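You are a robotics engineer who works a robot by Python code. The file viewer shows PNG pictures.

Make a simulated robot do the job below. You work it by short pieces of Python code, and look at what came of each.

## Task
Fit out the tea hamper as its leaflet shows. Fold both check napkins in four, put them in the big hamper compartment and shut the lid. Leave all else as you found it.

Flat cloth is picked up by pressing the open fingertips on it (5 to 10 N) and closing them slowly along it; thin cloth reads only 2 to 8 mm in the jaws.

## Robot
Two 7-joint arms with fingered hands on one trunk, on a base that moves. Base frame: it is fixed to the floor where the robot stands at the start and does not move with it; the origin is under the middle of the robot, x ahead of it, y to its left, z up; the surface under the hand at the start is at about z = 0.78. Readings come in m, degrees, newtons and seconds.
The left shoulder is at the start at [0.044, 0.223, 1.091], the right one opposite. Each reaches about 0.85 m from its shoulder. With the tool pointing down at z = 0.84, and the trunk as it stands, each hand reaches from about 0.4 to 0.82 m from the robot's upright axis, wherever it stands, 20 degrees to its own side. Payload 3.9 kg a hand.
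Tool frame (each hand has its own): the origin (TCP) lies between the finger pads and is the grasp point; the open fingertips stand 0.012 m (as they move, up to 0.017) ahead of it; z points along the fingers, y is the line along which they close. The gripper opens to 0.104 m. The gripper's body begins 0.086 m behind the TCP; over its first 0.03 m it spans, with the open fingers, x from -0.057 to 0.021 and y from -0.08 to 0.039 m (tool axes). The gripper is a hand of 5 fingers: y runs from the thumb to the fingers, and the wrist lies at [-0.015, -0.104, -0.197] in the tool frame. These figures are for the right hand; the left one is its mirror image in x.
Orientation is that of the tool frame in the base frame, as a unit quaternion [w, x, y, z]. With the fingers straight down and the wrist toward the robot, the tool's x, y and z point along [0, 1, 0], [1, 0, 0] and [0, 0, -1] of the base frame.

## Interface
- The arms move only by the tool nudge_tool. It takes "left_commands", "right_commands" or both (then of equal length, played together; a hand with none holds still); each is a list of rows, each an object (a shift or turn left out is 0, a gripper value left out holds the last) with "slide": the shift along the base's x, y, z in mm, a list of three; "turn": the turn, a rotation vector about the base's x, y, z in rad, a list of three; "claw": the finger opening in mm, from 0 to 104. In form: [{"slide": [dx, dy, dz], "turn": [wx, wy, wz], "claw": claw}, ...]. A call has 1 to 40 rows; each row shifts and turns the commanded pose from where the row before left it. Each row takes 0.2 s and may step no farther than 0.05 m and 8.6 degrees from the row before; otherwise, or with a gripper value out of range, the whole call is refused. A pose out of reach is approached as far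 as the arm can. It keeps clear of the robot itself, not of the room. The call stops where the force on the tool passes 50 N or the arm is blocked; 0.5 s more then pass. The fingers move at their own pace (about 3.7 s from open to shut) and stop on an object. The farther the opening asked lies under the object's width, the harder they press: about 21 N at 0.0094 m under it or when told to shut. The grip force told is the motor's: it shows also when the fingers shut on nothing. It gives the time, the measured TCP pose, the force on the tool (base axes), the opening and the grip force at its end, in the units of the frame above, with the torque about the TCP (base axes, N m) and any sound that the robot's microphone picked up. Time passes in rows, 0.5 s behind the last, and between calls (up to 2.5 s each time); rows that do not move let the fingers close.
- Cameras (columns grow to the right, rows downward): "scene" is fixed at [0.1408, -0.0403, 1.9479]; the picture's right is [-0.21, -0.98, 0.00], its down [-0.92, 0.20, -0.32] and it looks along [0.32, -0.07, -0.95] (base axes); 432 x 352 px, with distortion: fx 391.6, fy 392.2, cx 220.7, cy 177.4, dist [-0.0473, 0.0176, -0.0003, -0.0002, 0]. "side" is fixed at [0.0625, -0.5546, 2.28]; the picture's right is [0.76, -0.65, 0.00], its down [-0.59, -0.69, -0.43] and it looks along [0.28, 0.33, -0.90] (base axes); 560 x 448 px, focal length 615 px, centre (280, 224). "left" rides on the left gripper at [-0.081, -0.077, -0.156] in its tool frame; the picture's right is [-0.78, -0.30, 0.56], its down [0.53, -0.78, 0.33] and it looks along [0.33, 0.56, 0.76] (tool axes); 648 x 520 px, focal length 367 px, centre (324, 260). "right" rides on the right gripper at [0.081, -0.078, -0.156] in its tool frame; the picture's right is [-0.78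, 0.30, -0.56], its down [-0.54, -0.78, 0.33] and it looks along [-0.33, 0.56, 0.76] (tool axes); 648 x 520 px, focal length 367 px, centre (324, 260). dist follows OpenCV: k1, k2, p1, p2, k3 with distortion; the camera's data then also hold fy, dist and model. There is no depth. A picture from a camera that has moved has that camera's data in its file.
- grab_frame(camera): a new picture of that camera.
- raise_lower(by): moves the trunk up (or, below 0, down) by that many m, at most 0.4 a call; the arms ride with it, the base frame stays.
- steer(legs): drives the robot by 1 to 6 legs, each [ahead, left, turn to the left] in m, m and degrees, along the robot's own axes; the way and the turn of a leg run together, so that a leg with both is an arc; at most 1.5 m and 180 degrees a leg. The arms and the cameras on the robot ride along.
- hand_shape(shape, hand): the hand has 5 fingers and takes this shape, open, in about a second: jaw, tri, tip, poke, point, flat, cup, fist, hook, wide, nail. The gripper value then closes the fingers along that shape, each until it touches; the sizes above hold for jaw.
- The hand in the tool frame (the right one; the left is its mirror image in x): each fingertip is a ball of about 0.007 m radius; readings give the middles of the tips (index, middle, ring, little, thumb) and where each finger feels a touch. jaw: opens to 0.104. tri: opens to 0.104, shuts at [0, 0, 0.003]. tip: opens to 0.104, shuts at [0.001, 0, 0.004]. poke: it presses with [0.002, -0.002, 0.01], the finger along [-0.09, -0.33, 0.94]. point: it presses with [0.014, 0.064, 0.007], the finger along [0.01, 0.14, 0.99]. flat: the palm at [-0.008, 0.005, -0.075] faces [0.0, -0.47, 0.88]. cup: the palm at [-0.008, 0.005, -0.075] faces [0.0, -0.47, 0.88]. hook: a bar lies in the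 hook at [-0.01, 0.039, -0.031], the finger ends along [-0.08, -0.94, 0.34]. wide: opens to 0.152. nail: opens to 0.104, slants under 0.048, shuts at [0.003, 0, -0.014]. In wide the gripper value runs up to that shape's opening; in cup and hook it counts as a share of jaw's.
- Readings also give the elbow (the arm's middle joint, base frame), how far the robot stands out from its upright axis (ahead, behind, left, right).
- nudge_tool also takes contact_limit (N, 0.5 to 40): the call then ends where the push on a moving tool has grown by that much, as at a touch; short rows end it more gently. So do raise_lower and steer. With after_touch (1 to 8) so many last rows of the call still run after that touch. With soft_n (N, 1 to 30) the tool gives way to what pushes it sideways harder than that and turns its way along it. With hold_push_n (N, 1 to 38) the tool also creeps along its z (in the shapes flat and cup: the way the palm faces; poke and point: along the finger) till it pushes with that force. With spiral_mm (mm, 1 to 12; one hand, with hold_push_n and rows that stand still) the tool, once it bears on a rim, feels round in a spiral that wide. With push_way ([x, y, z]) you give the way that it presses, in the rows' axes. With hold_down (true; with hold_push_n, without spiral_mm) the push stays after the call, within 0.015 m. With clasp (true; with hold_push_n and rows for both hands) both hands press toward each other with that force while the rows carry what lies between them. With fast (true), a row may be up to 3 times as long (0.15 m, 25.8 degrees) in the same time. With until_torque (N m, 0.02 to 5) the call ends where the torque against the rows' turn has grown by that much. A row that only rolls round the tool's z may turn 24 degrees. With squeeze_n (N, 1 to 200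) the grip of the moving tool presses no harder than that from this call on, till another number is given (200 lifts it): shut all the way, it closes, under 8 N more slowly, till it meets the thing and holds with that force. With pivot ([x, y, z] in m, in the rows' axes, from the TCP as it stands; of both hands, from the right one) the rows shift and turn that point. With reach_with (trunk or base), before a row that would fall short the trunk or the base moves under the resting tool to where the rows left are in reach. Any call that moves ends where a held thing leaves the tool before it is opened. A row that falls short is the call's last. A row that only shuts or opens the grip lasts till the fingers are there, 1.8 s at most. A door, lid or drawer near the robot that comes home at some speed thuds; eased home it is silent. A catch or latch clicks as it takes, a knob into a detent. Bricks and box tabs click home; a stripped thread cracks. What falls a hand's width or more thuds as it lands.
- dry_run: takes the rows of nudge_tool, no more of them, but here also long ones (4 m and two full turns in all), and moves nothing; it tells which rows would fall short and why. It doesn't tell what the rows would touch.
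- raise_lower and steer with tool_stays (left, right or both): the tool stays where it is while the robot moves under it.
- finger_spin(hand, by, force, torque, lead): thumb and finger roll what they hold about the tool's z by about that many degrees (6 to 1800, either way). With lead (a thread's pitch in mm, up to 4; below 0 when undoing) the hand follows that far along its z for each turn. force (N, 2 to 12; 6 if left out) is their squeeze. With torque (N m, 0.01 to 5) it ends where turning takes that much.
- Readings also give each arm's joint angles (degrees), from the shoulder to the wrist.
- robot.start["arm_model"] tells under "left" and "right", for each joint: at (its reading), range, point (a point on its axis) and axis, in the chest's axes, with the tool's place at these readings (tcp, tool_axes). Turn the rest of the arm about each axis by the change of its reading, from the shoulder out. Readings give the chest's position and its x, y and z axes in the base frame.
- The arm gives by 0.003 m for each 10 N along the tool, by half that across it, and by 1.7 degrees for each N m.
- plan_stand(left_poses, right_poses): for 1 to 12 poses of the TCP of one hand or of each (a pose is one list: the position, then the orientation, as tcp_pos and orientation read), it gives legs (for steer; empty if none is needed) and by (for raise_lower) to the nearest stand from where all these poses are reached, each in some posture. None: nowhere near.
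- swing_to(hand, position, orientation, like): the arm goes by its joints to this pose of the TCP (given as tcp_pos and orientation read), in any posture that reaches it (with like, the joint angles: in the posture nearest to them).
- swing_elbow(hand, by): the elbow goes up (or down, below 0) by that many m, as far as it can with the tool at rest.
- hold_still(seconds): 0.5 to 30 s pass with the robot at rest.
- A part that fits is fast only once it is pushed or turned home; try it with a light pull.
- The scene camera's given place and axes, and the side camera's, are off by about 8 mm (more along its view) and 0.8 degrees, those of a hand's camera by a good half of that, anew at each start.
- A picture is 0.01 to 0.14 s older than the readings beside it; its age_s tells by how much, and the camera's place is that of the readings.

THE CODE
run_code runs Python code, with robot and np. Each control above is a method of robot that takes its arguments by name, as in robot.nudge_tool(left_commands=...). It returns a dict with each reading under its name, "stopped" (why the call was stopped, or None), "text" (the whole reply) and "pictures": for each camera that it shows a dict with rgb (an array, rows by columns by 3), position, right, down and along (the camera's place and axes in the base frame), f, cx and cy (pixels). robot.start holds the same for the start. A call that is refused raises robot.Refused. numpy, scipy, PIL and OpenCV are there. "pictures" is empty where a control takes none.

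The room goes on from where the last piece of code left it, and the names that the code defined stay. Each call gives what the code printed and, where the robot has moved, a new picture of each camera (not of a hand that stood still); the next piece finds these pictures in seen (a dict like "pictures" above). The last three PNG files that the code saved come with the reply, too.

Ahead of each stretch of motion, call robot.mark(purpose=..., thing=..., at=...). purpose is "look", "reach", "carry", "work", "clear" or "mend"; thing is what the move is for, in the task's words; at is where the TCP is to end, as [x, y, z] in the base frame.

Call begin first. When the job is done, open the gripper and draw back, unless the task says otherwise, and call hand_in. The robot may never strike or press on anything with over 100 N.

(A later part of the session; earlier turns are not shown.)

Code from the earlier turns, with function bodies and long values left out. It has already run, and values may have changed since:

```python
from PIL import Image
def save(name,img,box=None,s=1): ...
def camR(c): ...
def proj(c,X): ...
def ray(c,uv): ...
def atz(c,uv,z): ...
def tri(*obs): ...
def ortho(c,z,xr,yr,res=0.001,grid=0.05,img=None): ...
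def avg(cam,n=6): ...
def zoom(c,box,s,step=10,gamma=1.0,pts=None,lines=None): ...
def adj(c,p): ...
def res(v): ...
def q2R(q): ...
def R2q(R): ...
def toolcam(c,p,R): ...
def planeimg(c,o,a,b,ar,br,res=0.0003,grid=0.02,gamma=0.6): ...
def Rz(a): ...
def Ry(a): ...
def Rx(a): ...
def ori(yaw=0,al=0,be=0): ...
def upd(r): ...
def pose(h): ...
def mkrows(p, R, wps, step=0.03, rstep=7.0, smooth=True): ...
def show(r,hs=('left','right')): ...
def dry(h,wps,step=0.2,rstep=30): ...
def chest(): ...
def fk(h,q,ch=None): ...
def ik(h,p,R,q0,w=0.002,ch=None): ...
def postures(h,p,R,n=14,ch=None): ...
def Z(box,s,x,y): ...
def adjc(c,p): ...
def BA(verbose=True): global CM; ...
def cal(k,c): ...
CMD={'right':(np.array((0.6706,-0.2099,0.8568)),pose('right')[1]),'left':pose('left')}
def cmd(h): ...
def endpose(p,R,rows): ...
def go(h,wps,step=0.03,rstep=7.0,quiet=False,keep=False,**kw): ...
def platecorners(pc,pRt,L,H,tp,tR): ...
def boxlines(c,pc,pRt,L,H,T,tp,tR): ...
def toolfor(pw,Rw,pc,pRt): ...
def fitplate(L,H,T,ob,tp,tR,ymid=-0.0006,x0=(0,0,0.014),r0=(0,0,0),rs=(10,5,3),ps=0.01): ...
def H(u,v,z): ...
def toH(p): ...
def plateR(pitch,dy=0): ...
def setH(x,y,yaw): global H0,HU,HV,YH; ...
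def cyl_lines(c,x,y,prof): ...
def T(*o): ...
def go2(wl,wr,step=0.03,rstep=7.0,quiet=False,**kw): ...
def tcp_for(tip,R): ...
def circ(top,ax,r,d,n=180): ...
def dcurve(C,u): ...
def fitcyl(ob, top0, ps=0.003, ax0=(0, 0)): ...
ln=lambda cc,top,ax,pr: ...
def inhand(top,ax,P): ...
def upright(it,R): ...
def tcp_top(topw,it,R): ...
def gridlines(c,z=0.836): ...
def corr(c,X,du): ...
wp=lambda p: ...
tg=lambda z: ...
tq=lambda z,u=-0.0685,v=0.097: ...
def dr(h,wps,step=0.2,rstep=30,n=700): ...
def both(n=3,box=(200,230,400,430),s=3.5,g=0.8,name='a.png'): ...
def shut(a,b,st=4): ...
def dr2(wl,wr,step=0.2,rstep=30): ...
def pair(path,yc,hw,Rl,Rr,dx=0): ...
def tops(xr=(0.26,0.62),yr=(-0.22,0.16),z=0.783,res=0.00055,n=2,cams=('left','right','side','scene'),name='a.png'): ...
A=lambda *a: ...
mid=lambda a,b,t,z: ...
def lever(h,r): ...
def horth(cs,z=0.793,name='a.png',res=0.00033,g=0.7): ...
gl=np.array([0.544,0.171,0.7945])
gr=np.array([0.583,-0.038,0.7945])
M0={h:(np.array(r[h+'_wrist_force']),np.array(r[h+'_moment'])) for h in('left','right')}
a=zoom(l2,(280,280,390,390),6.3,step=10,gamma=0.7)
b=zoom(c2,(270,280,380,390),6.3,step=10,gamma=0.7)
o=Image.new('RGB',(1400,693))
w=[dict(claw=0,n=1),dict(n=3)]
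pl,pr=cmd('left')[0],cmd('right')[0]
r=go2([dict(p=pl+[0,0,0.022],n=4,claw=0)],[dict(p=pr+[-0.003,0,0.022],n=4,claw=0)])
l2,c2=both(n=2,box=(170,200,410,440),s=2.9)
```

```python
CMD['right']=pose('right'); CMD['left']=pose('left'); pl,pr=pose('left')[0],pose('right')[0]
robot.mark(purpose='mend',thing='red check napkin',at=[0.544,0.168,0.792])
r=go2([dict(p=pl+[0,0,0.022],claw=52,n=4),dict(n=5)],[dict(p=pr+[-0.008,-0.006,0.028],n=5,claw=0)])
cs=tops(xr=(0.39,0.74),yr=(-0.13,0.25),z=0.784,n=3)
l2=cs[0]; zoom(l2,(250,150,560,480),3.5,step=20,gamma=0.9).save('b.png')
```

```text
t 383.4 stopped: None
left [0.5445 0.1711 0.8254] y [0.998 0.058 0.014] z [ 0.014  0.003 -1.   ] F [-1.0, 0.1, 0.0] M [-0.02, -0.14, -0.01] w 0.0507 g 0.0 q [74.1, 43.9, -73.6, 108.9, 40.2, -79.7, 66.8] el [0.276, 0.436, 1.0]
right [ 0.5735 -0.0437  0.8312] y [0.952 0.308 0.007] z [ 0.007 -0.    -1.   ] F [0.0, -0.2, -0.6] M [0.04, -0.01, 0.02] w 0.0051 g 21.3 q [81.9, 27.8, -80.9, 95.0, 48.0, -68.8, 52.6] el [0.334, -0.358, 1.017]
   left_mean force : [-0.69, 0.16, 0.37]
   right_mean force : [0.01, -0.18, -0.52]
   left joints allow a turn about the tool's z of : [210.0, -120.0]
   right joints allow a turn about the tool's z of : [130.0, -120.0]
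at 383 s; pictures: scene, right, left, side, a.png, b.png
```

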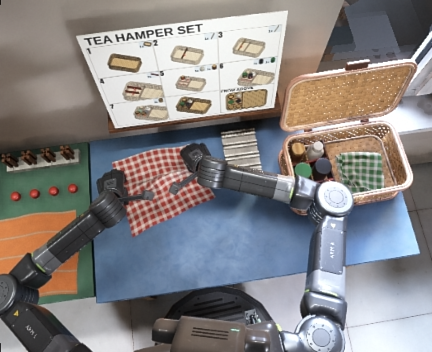

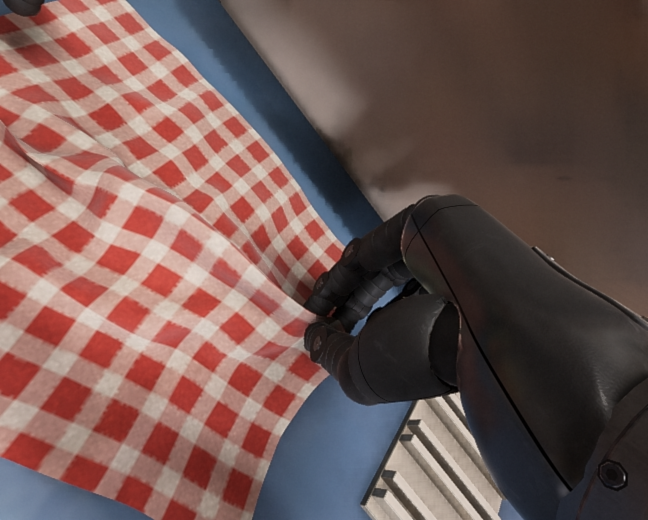

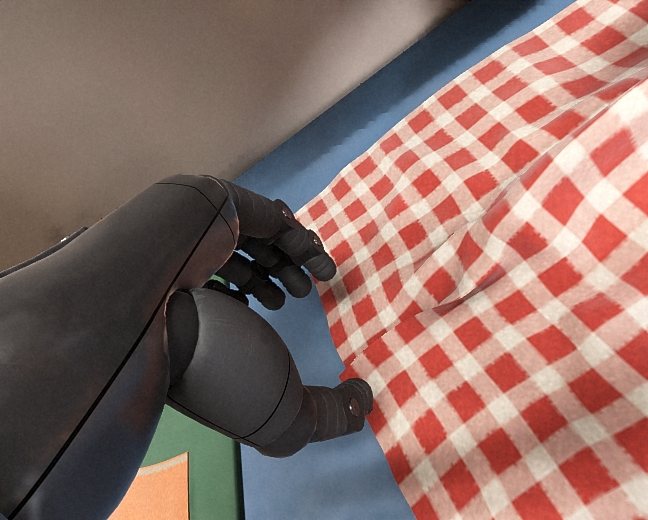

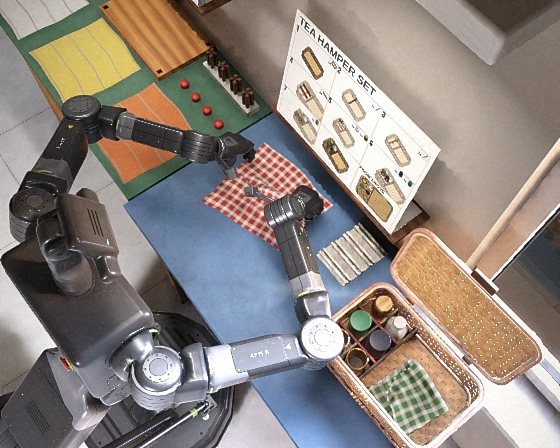

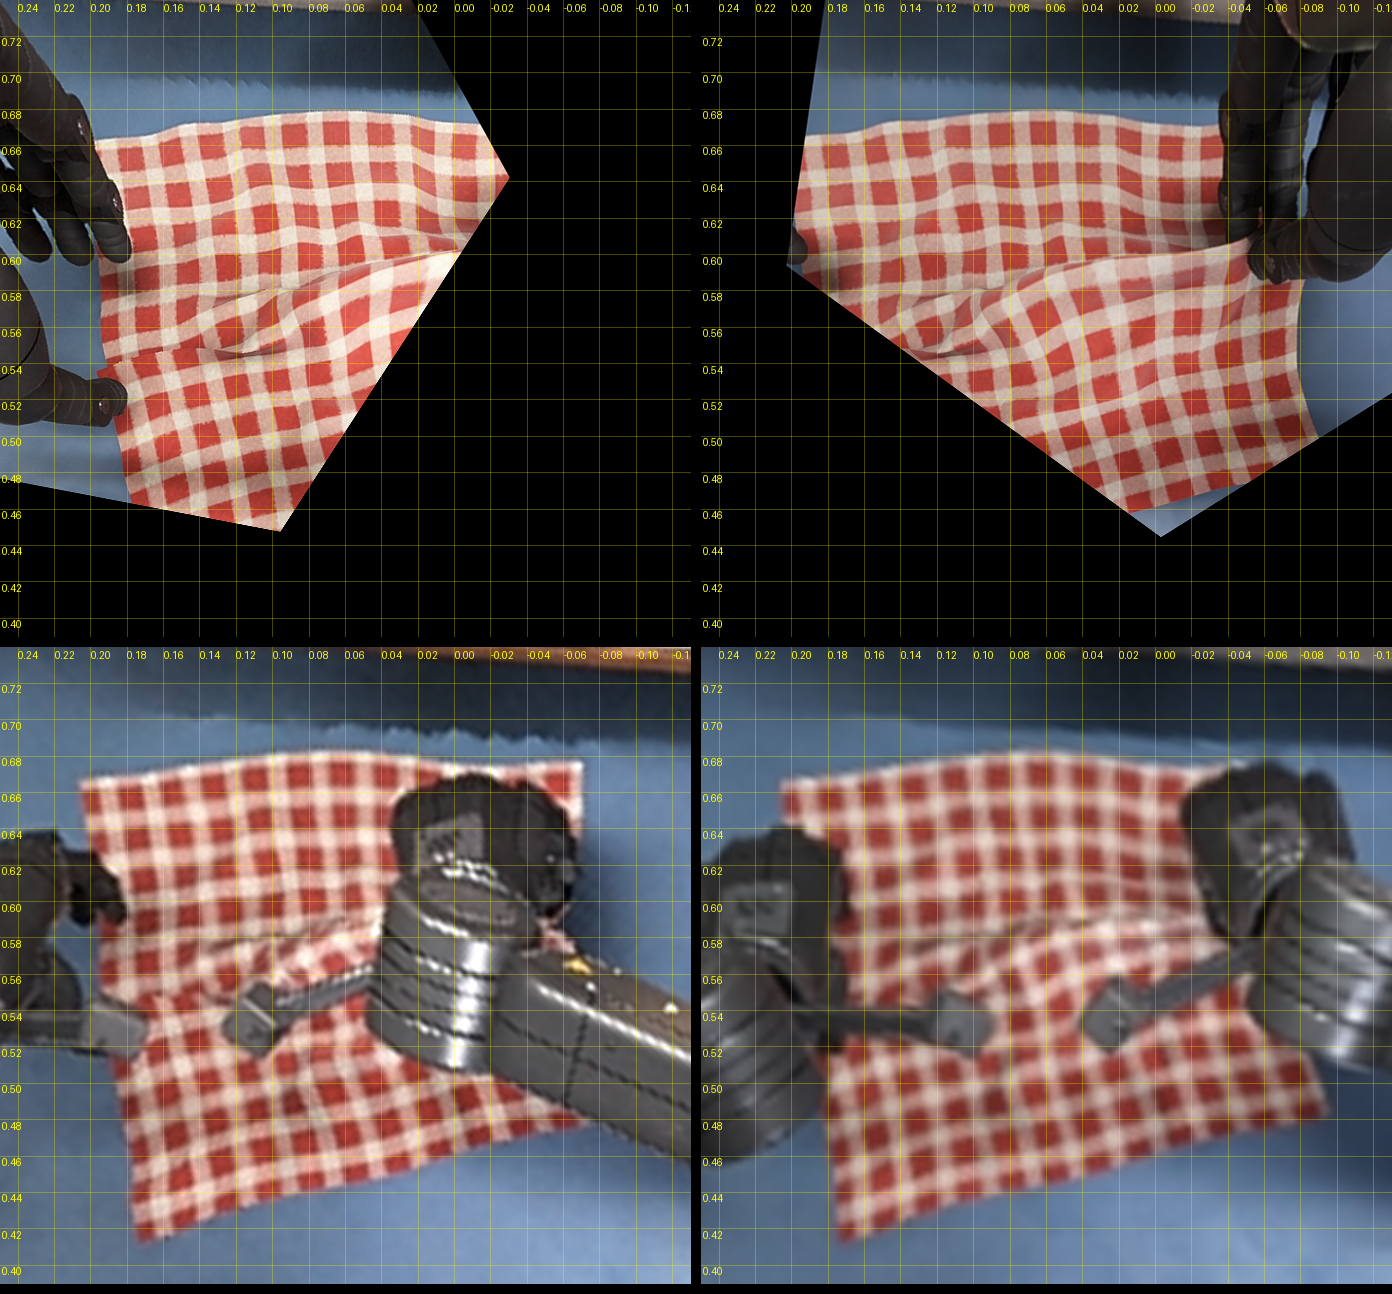

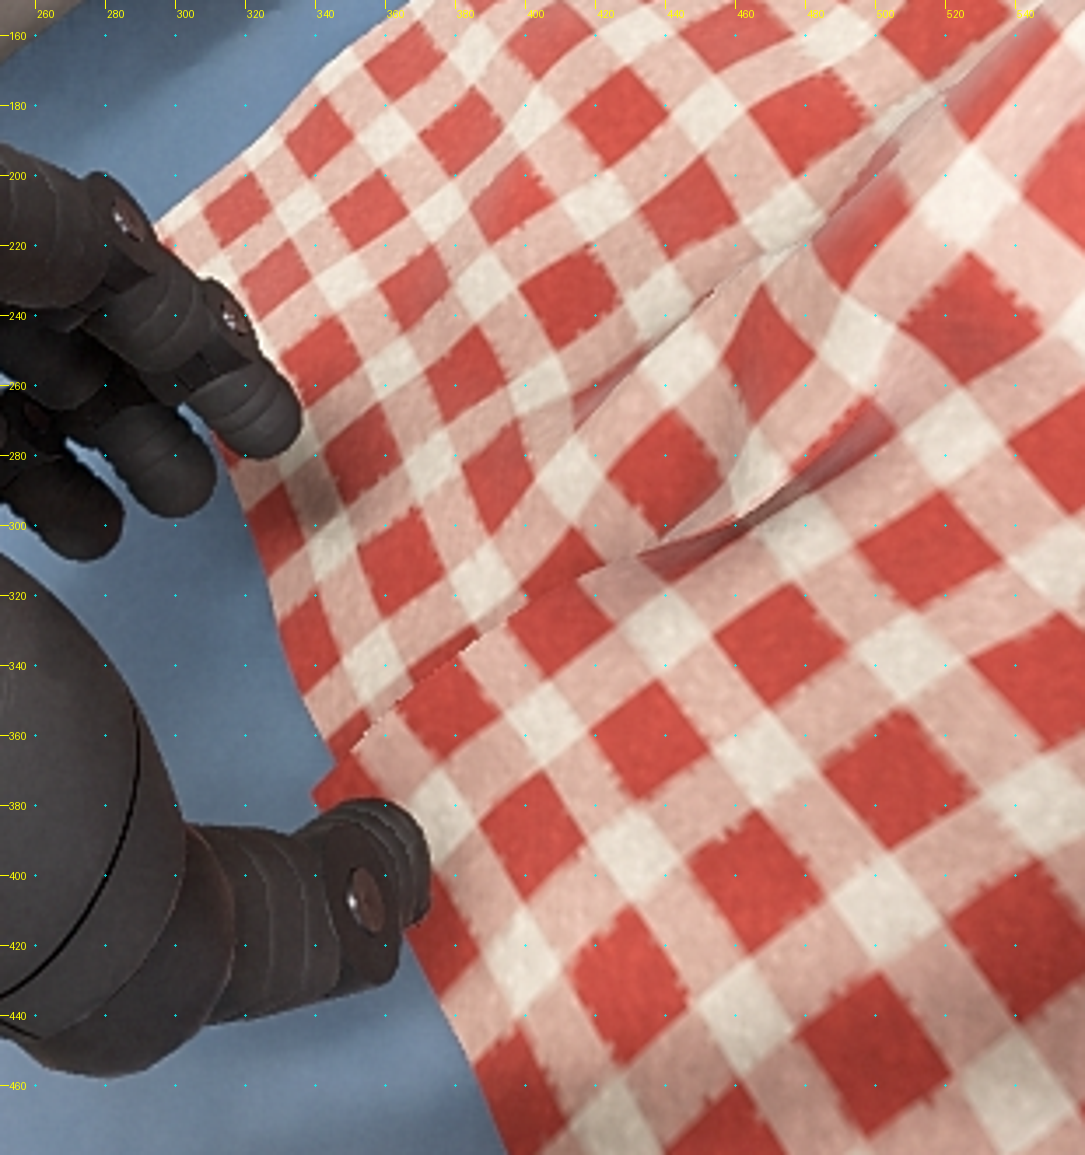

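```python
CMD['left']=pose('left')
gl=np.array([0.541,0.164,0.7945]); Rl=ori(6,1.5)
r=go('left',[dict(p=gl+[0,0,0.008],R=Rl,claw=56,n=3),dict(p=gl,n=2)],quiet=True)
M0['left']=(np.array(r['left_wrist_force']),np.array(r['left_moment']))
robot.mark(purpose='work',thing='red check napkin',at=[0.541,0.164,0.791])
r=go('left',[dict(n=4)]+[dict(claw=float(x),n=1) for x in np.linspace(56,18,10)[1:]],hold_push_n=7)
lever('left',r)
l2,c2=both(n=2,box=(170,200,410,440),s=2.9)
```

```text
t 389.8 stopped: None
left [0.5421 0.1635 0.7907] y [0.994 0.104 0.035] z [ 0.035  0.003 -0.999] F [0.5, 0.5, 9.5] M [-0.05, 0.02, -0.03] w 0.0185 g 2.2 q [69.7, 42.0, -75.0, 108.1, 33.2, -79.0, 71.9] el [0.275, 0.428, 0.979]
   left_mean force : [0.04, 0.47, 6.32]
   left_touch : [None, None, None, None, [-0.0034, -0.0109, 0.0102]]
   right_mean force : [0.05, -0.17, -0.55]
   left joints allow a turn about the tool's z of : [210.0, -120.0]
left Fz 5.6 lever tool x,y [0.009 0.001] [[-0.0057, 0.0131, 0.0023], [0.0111, 0.0159, 0.0027], [0.0272, 0.0118, -0.0002], [0.0428, 0.0138, -0.0124], [-0.0013, -0.0088, 0.0007]]
at 390 s; pictures: scene, left, side, a.png
```

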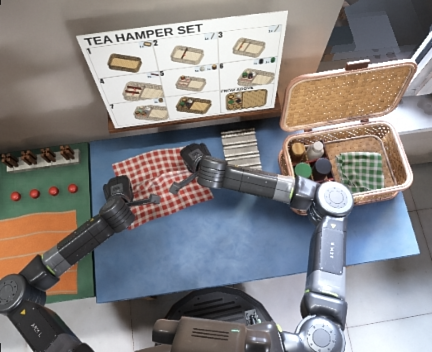

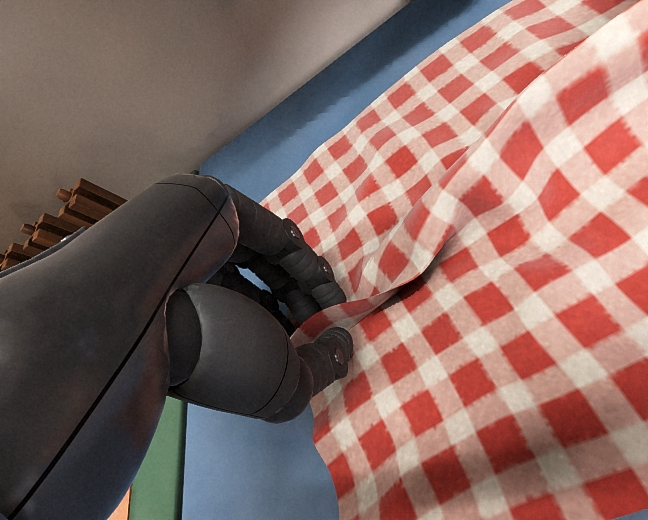

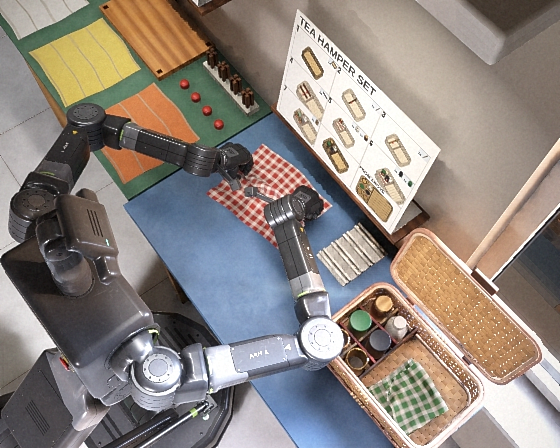

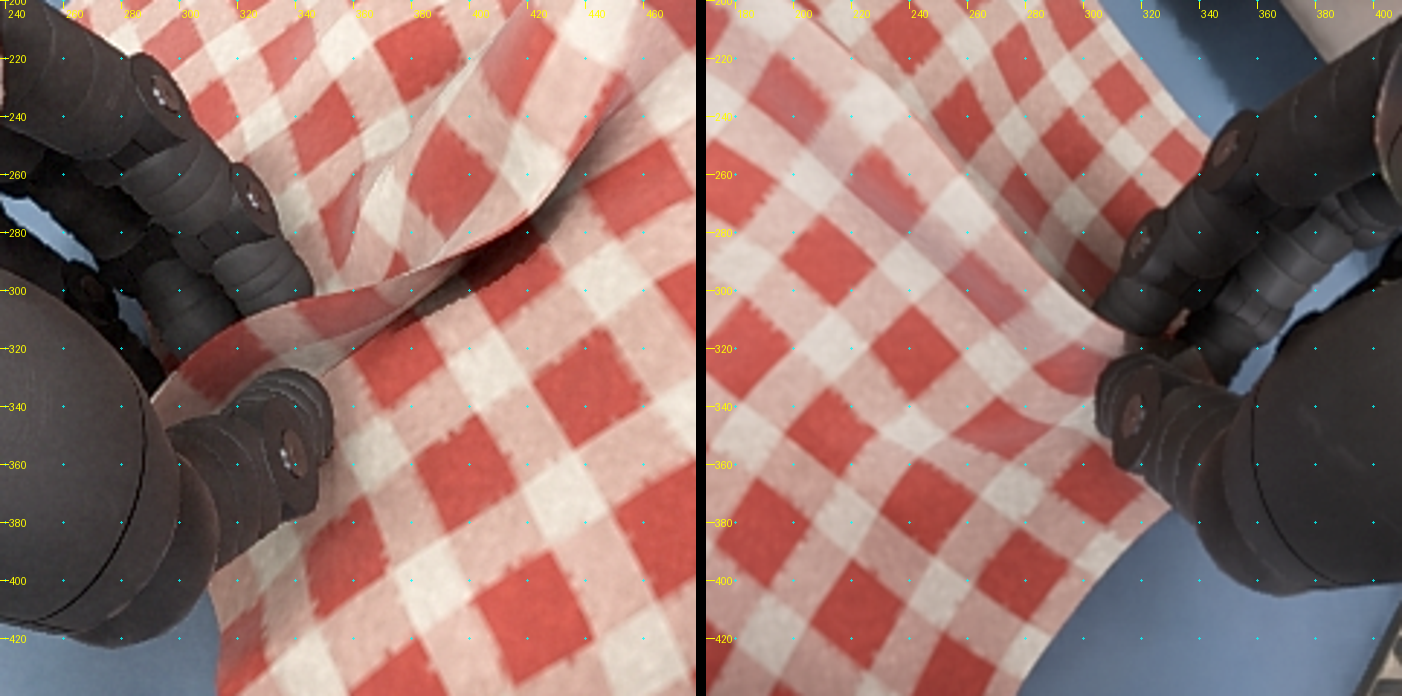

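```python
r=go('left',[dict(claw=0,n=1),dict(n=3)],hold_push_n=6)
pl,pr=cmd('left')[0],cmd('right')[0]
r=go2([dict(p=pl+[0,0,0.02],n=3,claw=0),dict(p=[0.535,0.163,0.84],n=2)],[dict(n=3,claw=0),dict(p=[0.560,-0.050,0.84],n=2)])
if not r.get('stopped'):
    yc=0.052; hw=0.108; Rl=ori(-5); Rr=ori(10)
    robot.mark(purpose='work',thing='red check napkin',at=[0.41,yc-hw,0.955])
    wl,wr=pair([(0.52,0.885,3),(0.48,0.93,3),(0.43,0.955,3),(0.41,0.958,2)],yc,hw,Rl,Rr)
    wl[0]['p'][0]-=0.006; wr[0]['p'][0]+=0.006; wl[0]['R']=ori(0); wr[0]['R']=ori(14)
    r=go2(wl,wr)
l2,c2=both(n=2,box=(60,0,420,520),s=1.9)
```

```text
t 391.3 stopped: None
left [0.5407 0.1634 0.7913] y [0.994 0.104 0.033] z [ 0.032  0.003 -0.999] F [-0.9, 0.4, 7.5] M [-0.08, -0.02, -0.04] w 0.0081 g 20.5 q [69.7, 42.0, -75.0, 108.3, 33.4, -79.3, 71.9] el [0.274, 0.428, 0.979]
   left_mean force : [-0.66, 1.26, 7.05]
   right_mean force : [-0.21, -0.11, -0.6]
   left joints allow a turn about the tool's z of : [210.0, -120.0]
t 392.9 stopped: None
left [0.5352 0.1634 0.8374] y [0.994 0.104 0.029] z [ 0.028  0.007 -1.   ] F [-0.4, 0.0, 0.1] M [-0.01, -0.04, -0.01] w 0.0066 g 21.4 q [73.5, 42.6, -71.7, 111.8, 38.4, -85.0, 70.3] el [0.28, 0.431, 0.996]
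right [ 0.5605 -0.05    0.8399] y [0.952 0.308 0.007] z [ 0.007 -0.    -1.   ] F [0.0, -0.2, -0.4] M [0.04, -0.01, 0.03] w 0.0051 g 21.1 q [82.2, 29.7, -80.3, 98.9, 48.3, -70.6, 53.8] el [0.329, -0.368, 1.02]
   left joints allow a turn about the tool's z of : [220.0, -110.0]
   right joints allow a turn about the tool's z of : [140.0, -130.0]
t 395.5 stopped: None
left [0.4099 0.1608 0.955 ] y [ 0.996 -0.09  -0.006] z [-0.006  0.    -1.   ] F [-0.8, -0.1, 0.5] M [0.01, -0.06, 0.0] w 0.0066 g 21.2 q [84.5, 51.1, -61.2, 136.2, 62.2, -98.8, 70.3] el [0.26, 0.467, 1.054]
right [ 0.4102 -0.056   0.958 ] y [ 0.984  0.178 -0.002] z [-0.001 -0.002 -1.   ] F [0.1, -0.1, -0.6] M [0.05, -0.01, 0.03] w 0.0051 g 21.1 q [93.6, 32.3, -72.4, 129.9, 60.7, -99.9, 79.9] el [0.331, -0.382, 1.081]
   left joints allow a turn about the tool's z of : [240.0, -130.0]
   right joints allow a turn about the tool's z of : [130.0, -240.0]
at 397 s; pictures: scene, right, left, side, a.png
```

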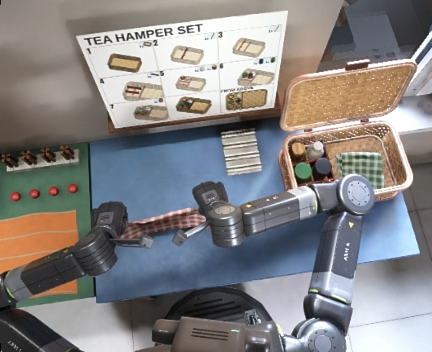

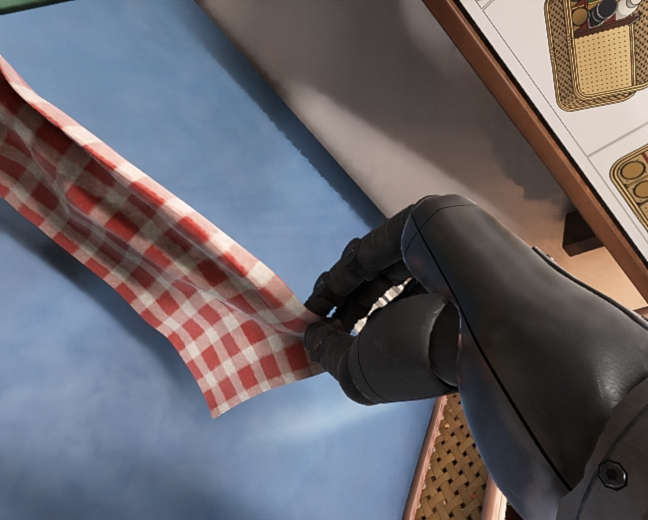

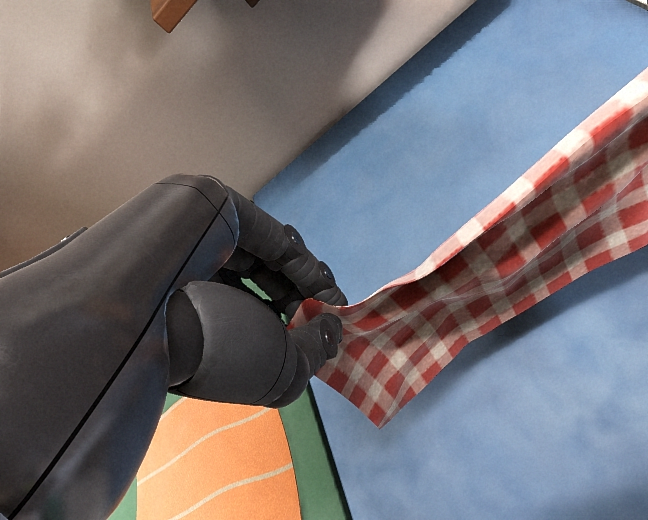

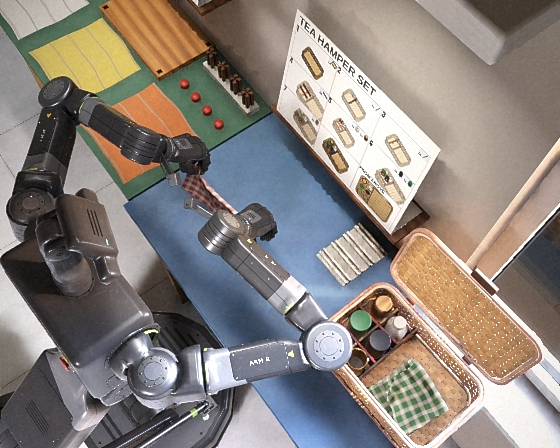

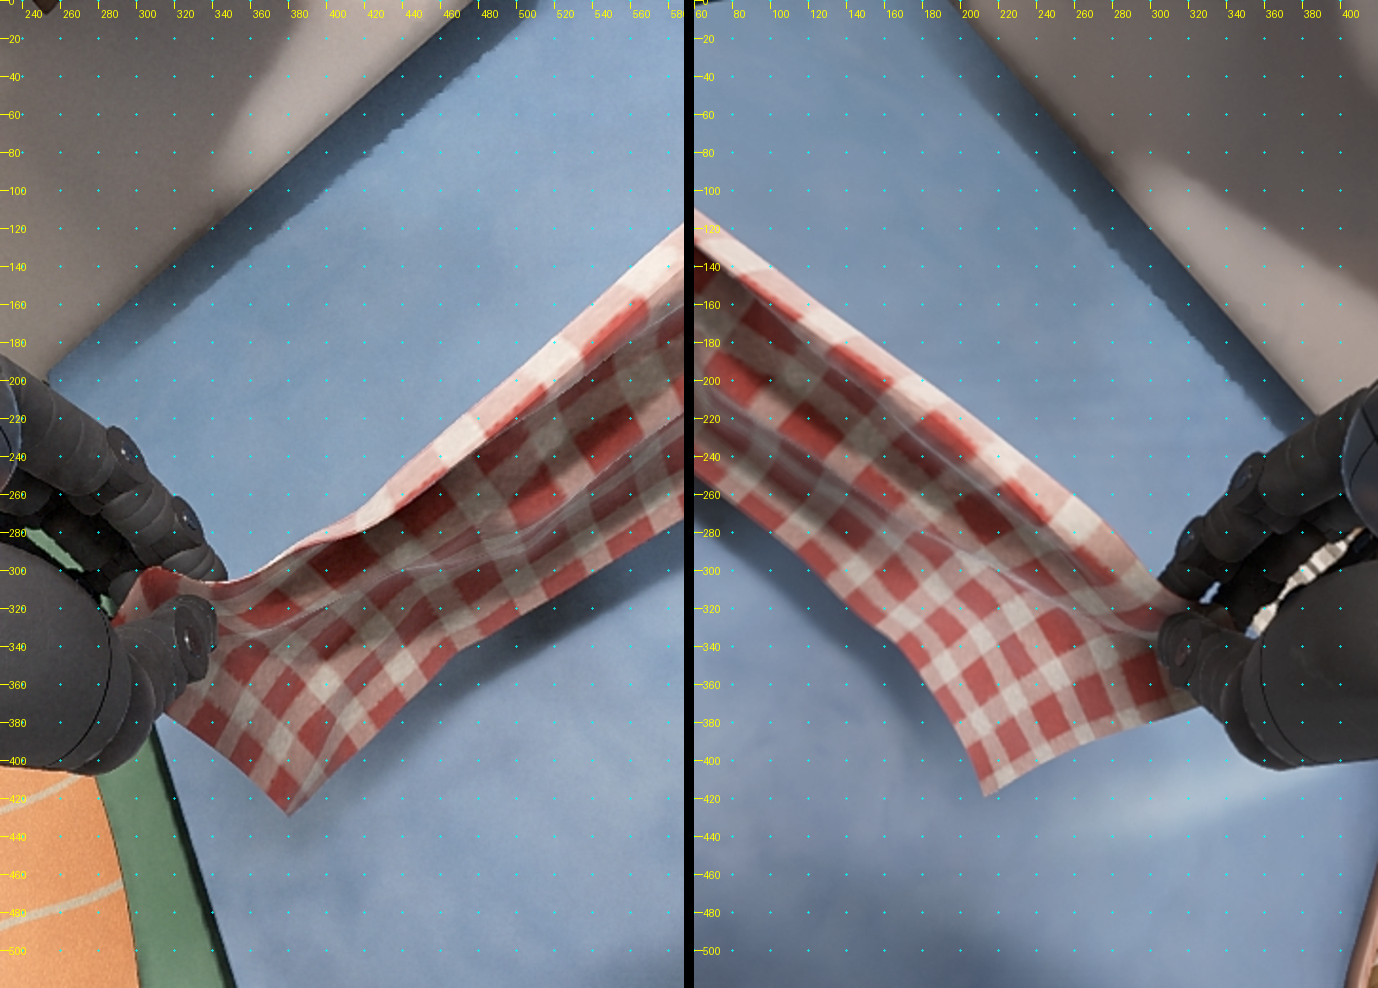

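```python
CMD['right']=pose('right'); CMD['left']=pose('left')
robot.mark(purpose='work',thing='red check napkin',at=[0.58,yc-hw,0.805])
wl,wr=pair([(0.418,0.932,2),(0.455,0.897,3),(0.50,0.858,3),(0.545,0.825,3),(0.585,0.810,4)],yc,hw,Rl,Rr)
r=go2(wl,wr)
cs=tops(xr=(0.39,0.66),yr=(-0.13,0.25),z=0.785,n=3)
```

```text
t 400.5 stopped: None
left [0.5848 0.1595 0.8099] y [ 0.997 -0.083  0.   ] z [-0.    -0.003 -1.   ] F [-0.3, 0.4, 1.2] M [-0.03, 0.04, -0.04] w 0.0066 g 21.5 q [73.7, 39.8, -72.6, 97.7, 43.7, -70.8, 53.8] el [0.289, 0.418, 0.992]
right [ 0.5849 -0.0562  0.81  ] y [0.986 0.168 0.002] z [ 0.001  0.002 -1.   ] F [-0.2, -0.1, -0.3] M [0.03, -0.03, 0.02] w 0.0051 g 21.3 q [80.4, 26.9, -82.0, 92.5, 43.9, -70.4, 60.0] el [0.334, -0.354, 1.008]
   left joints allow a turn about the tool's z of : [130.0, -140.0]
   right joints allow a turn about the tool's z of : [120.0, -120.0]
at 401 s; pictures: scene, right, left, side, a.png
```

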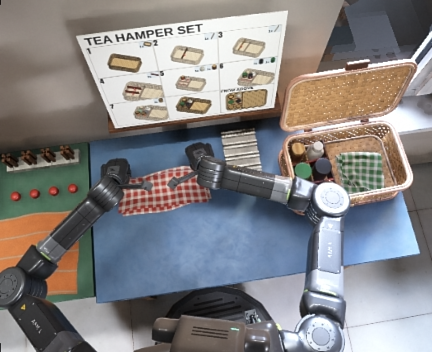

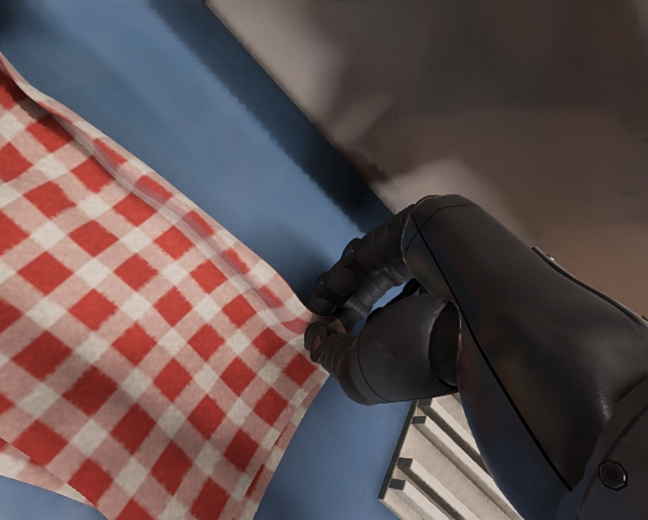

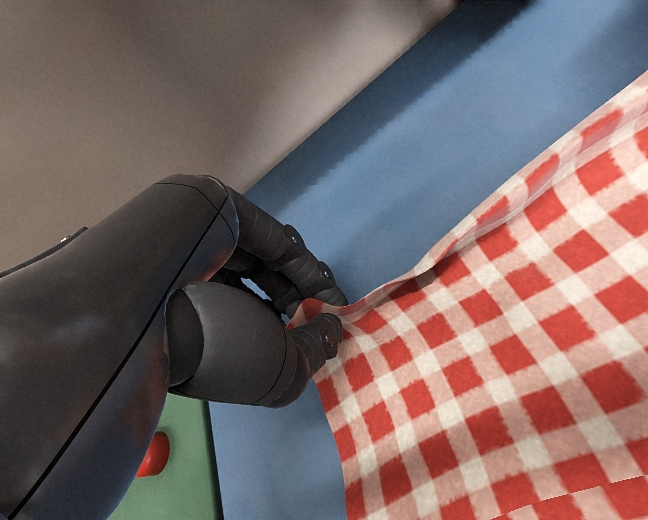

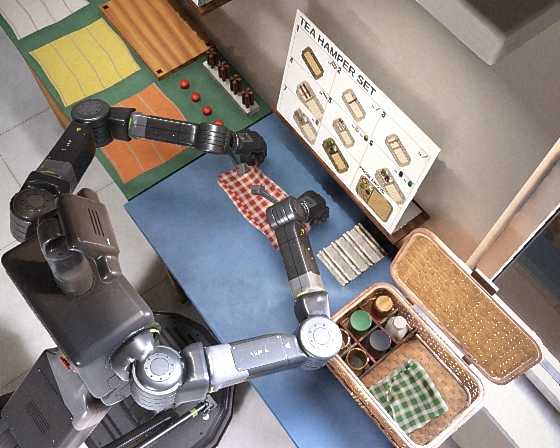

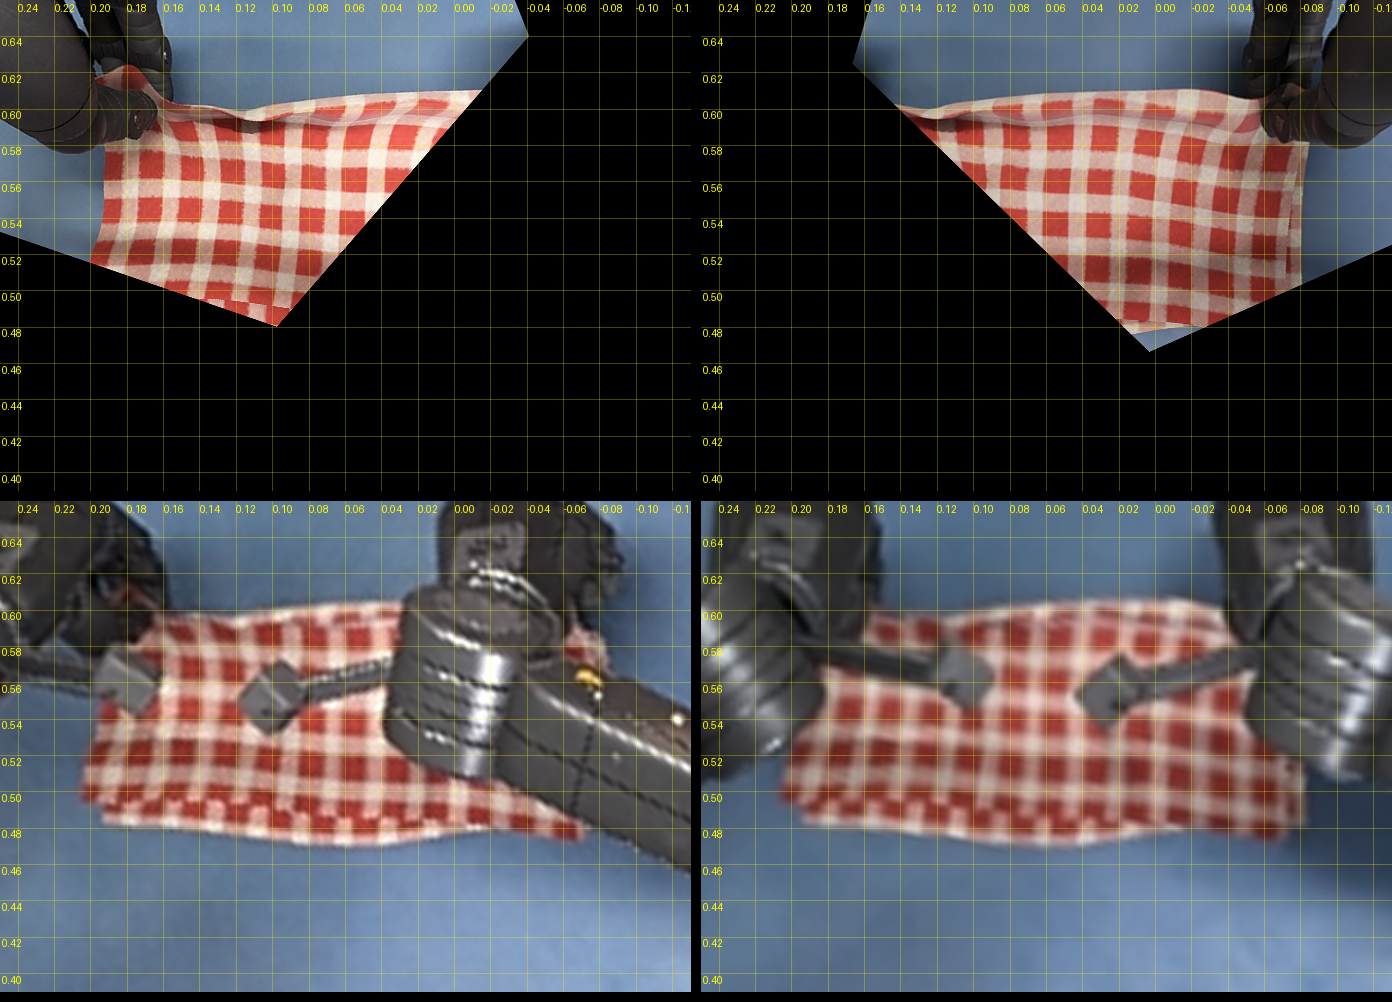

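```python
pl,pr=cmd('left')[0],cmd('right')[0]; el=Rl[:,1]; er=Rr[:,1]
pl=pl+[-0.006,-0.003,-0.008]; pr=pr+[0.002,-0.002,-0.008]
robot.mark(purpose='clear',thing='red check napkin',at=[float(x) for x in pr+[0.0,0,0.05]])
r=go2([dict(p=pl,n=2),dict(p=pl+el*0.016,claw=30,n=5),dict(p=pl+el*0.03+[0,0,0.008],n=2),dict(p=pl+el*0.028+[0,0,0.03],n=2),dict(p=pl+[-0.01,0.025,0.06],n=2)],
      [dict(p=pr,n=2),dict(p=pr+er*0.016,claw=30,n=5),dict(p=pr+er*0.03+[0,0,0.008],n=2),dict(p=pr+er*0.028+[0,0,0.03],n=2),dict(p=pr+[-0.01,0,0.06],R=ori(18),n=2)])
cs=tops(xr=(0.42,0.69),yr=(-0.13,0.25),z=0.785,n=3)
```

```text
t 404.1 stopped: None
left [0.5693 0.1815 0.8621] y [ 0.997 -0.081  0.   ] z [-0.    -0.003 -1.   ] F [-0.6, 0.7, 0.4] M [-0.09, -0.05, -0.05] w 0.0289 g 0.0 q [77.7, 44.8, -70.0, 103.5, 49.5, -75.5, 52.2] el [0.278, 0.44, 1.017]
right [ 0.5768 -0.0578  0.8617] y [ 0.952  0.308 -0.002] z [-0.003  0.002 -1.   ] F [-0.2, -0.6, -0.8] M [0.1, -0.04, 0.02] w 0.0279 g 0.1 q [85.6, 29.9, -80.2, 95.7, 53.1, -69.9, 50.5] el [0.333, -0.369, 1.037]
   left joints allow a turn about the tool's z of : [150.0, -150.0]
   right joints allow a turn about the tool's z of : [130.0, -120.0]
at 404 s; pictures: scene, right, left, side, a.png
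```

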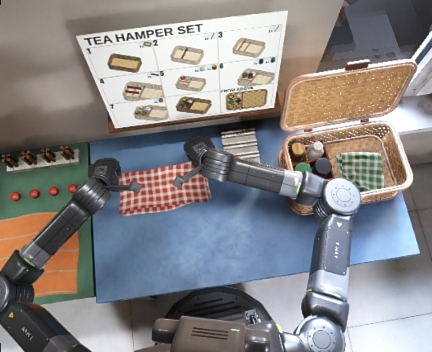

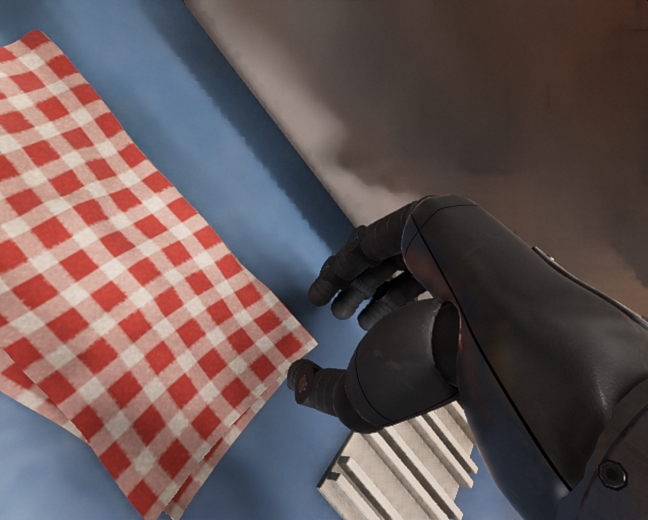

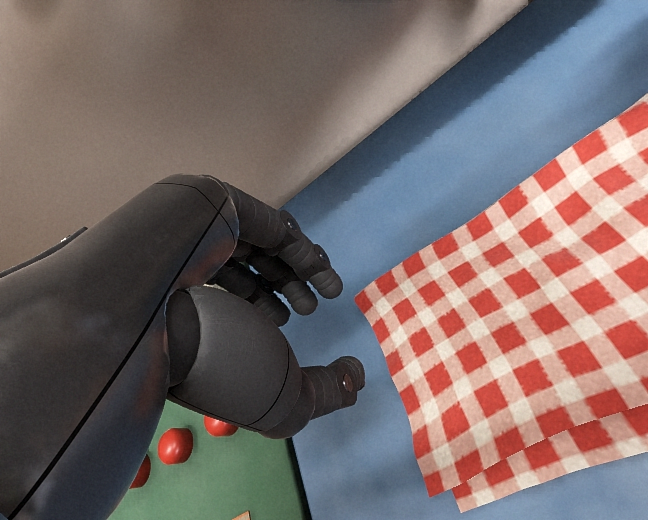

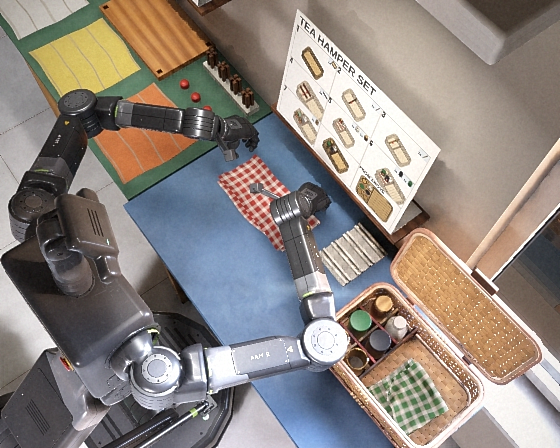

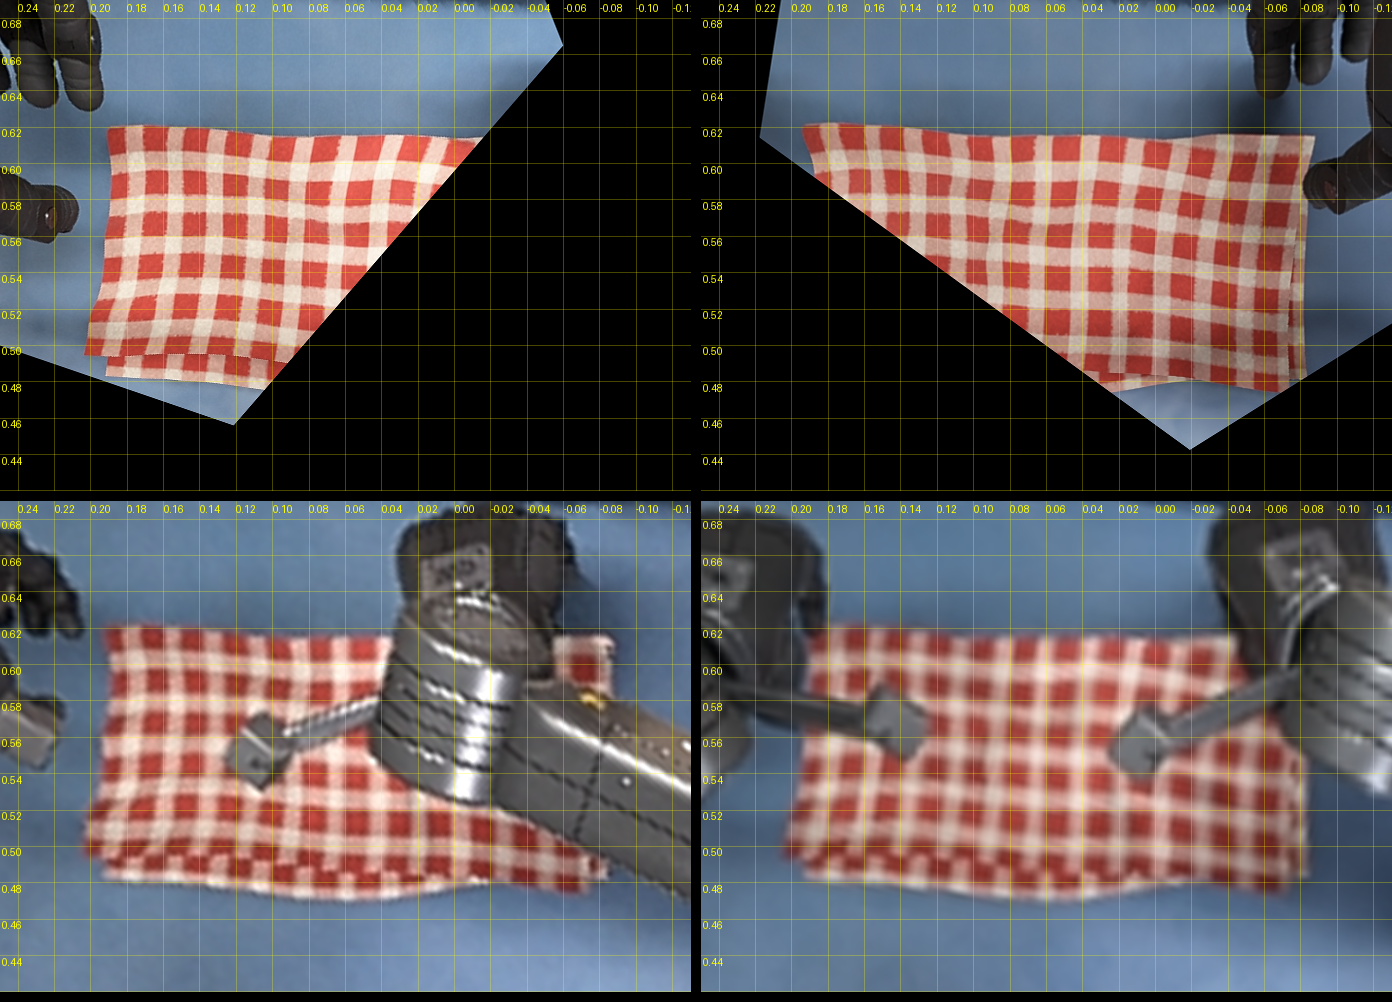

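```python
CMD['right']=pose('right'); CMD['left']=pose('left')
gm=np.array([0.549,0.0575,0.7945]); Rm=ori(87,0.7)
robot.mark(purpose='reach',thing='red check napkin',at=[float(x) for x in gm])
r=go2([dict(p=[0.52,0.235,0.90],R=ori(-25),claw=104,n=4),dict(p=[0.46,0.27,0.93],R=ori(-50),n=5)],
      [dict(p=[0.562,-0.035,0.86],R=ori(38),claw=48,n=3),dict(p=gm+[-0.002,-0.008,0.035],R=Rm,n=7),dict(p=gm+[0,0,0.008],n=2),dict(p=gm,n=2)])
M0={h:(np.array(r[h+'_wrist_force']),np.array(r[h+'_moment'])) for h in('left','right')}
cs=tops(xr=(0.42,0.69),yr=(-0.13,0.25),z=0.785,n=2,cams=('left','right'))
```

```text
t 408.1 stopped: None
left [0.4597 0.2707 0.9306] y [ 0.64  -0.769  0.003] z [ 0.004 -0.001 -1.   ] F [-0.5, 0.2, 0.3] M [-0.02, -0.07, 0.02] w 0.0972 g 0.1 q [77.0, 71.6, -59.2, 112.4, 95.9, -66.9, -11.9] el [0.16, 0.528, 1.06]
right [0.5493 0.0584 0.7937] y [0.056 0.998 0.016] z [-0.002  0.016 -1.   ] F [-0.3, -0.4, -0.3] M [0.07, -0.01, -0.01] w 0.0452 g 0.1 q [78.8, 12.7, -77.2, 66.1, 94.7, -60.4, -41.8] el [0.353, -0.276, 0.995]
   left joints allow a turn about the tool's z of : [160.0, -170.0]
   right joints allow a turn about the tool's z of : [170.0, -40.0]
at 411 s; pictures: scene, right, left, side, a.png
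```

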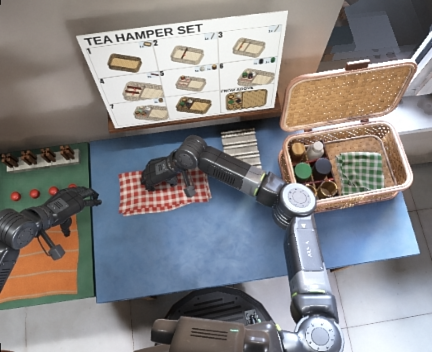

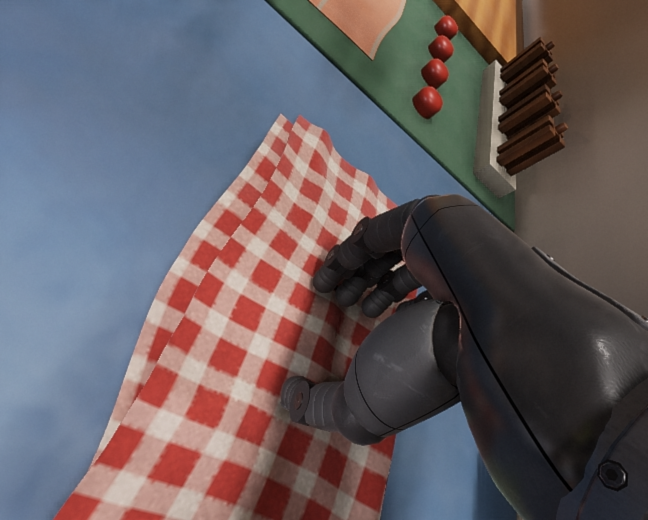

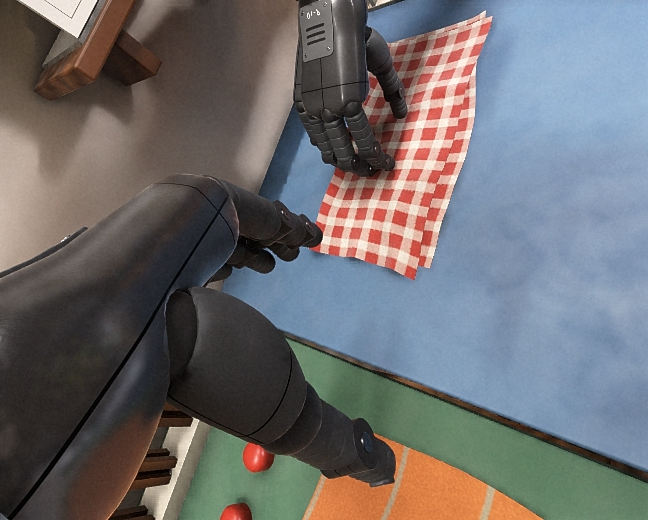

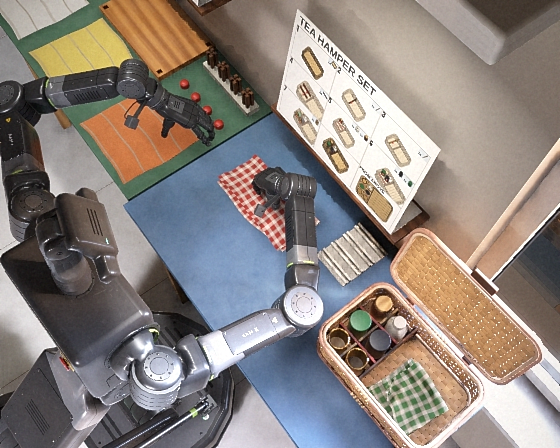

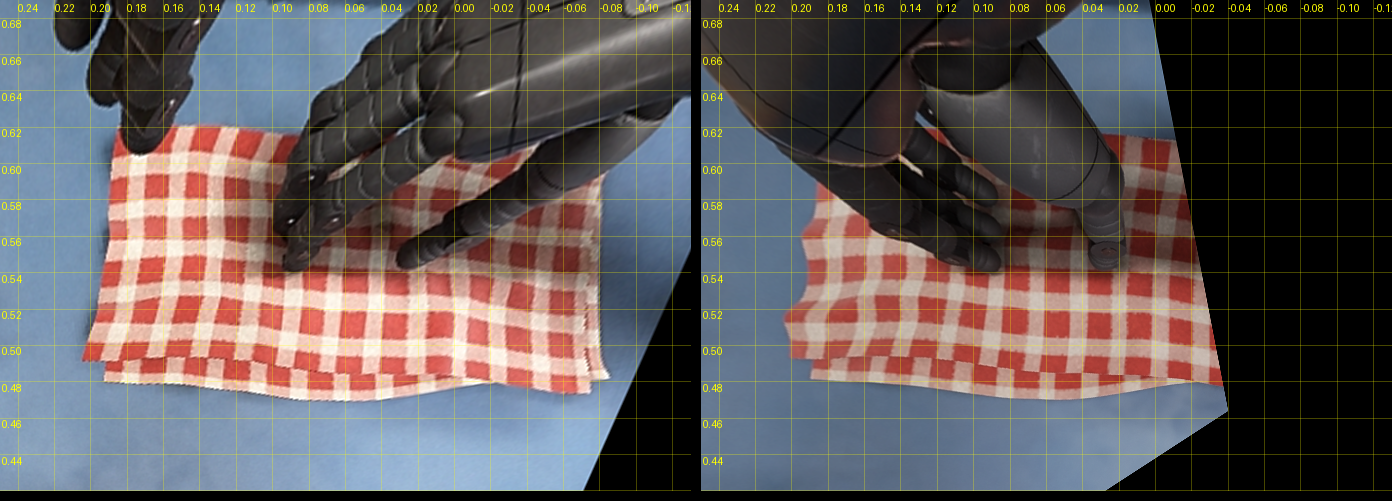

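```python
robot.mark(purpose='work',thing='red check napkin',at=[0.549,0.058,0.792])
r=go('right',[dict(n=4)]+[dict(claw=float(x),n=1) for x in np.linspace(47,15,9)[1:]],hold_push_n=7)
lever('right',r)
l2=cal('left',avg('left',2)); c2=cal('right',avg('right',2))
a=zoom(l2,(300,40,500,260),3,step=20); b=zoom(c2,(150,220,400,440),3,step=20,gamma=0.8)
o=Image.new('RGB',(1360,660)); o.paste(a,(0,0)); o.paste(b,(610,0)); o.save('a.png')
```

```text
t 415.5 stopped: None
right [0.55   0.0596 0.7914] y [0.056 0.998 0.022] z [ 0.001  0.022 -1.   ] F [-0.6, 0.9, 7.5] M [0.14, -0.01, -0.03] w 0.0144 g 5.0 q [78.3, 12.4, -76.9, 65.5, 94.7, -60.1, -42.5] el [0.353, -0.274, 0.992]
   left_mean force : [-0.32, 0.21, 0.13]
   right_mean force : [-0.28, 0.22, 6.07]
   right joints allow a turn about the tool's z of : [170.0, -40.0]
right Fz 6.4 lever tool x,y [0.001 0.011] [[0.0061, 0.0129, 0.003], [-0.0112, 0.0146, 0.003], [-0.0275, 0.0117, 0.0001], [-0.0432, 0.0139, -0.0121], [0.0015, -0.0029, -0.0007]]
at 418 s; pictures: scene, right, side, a.png
```

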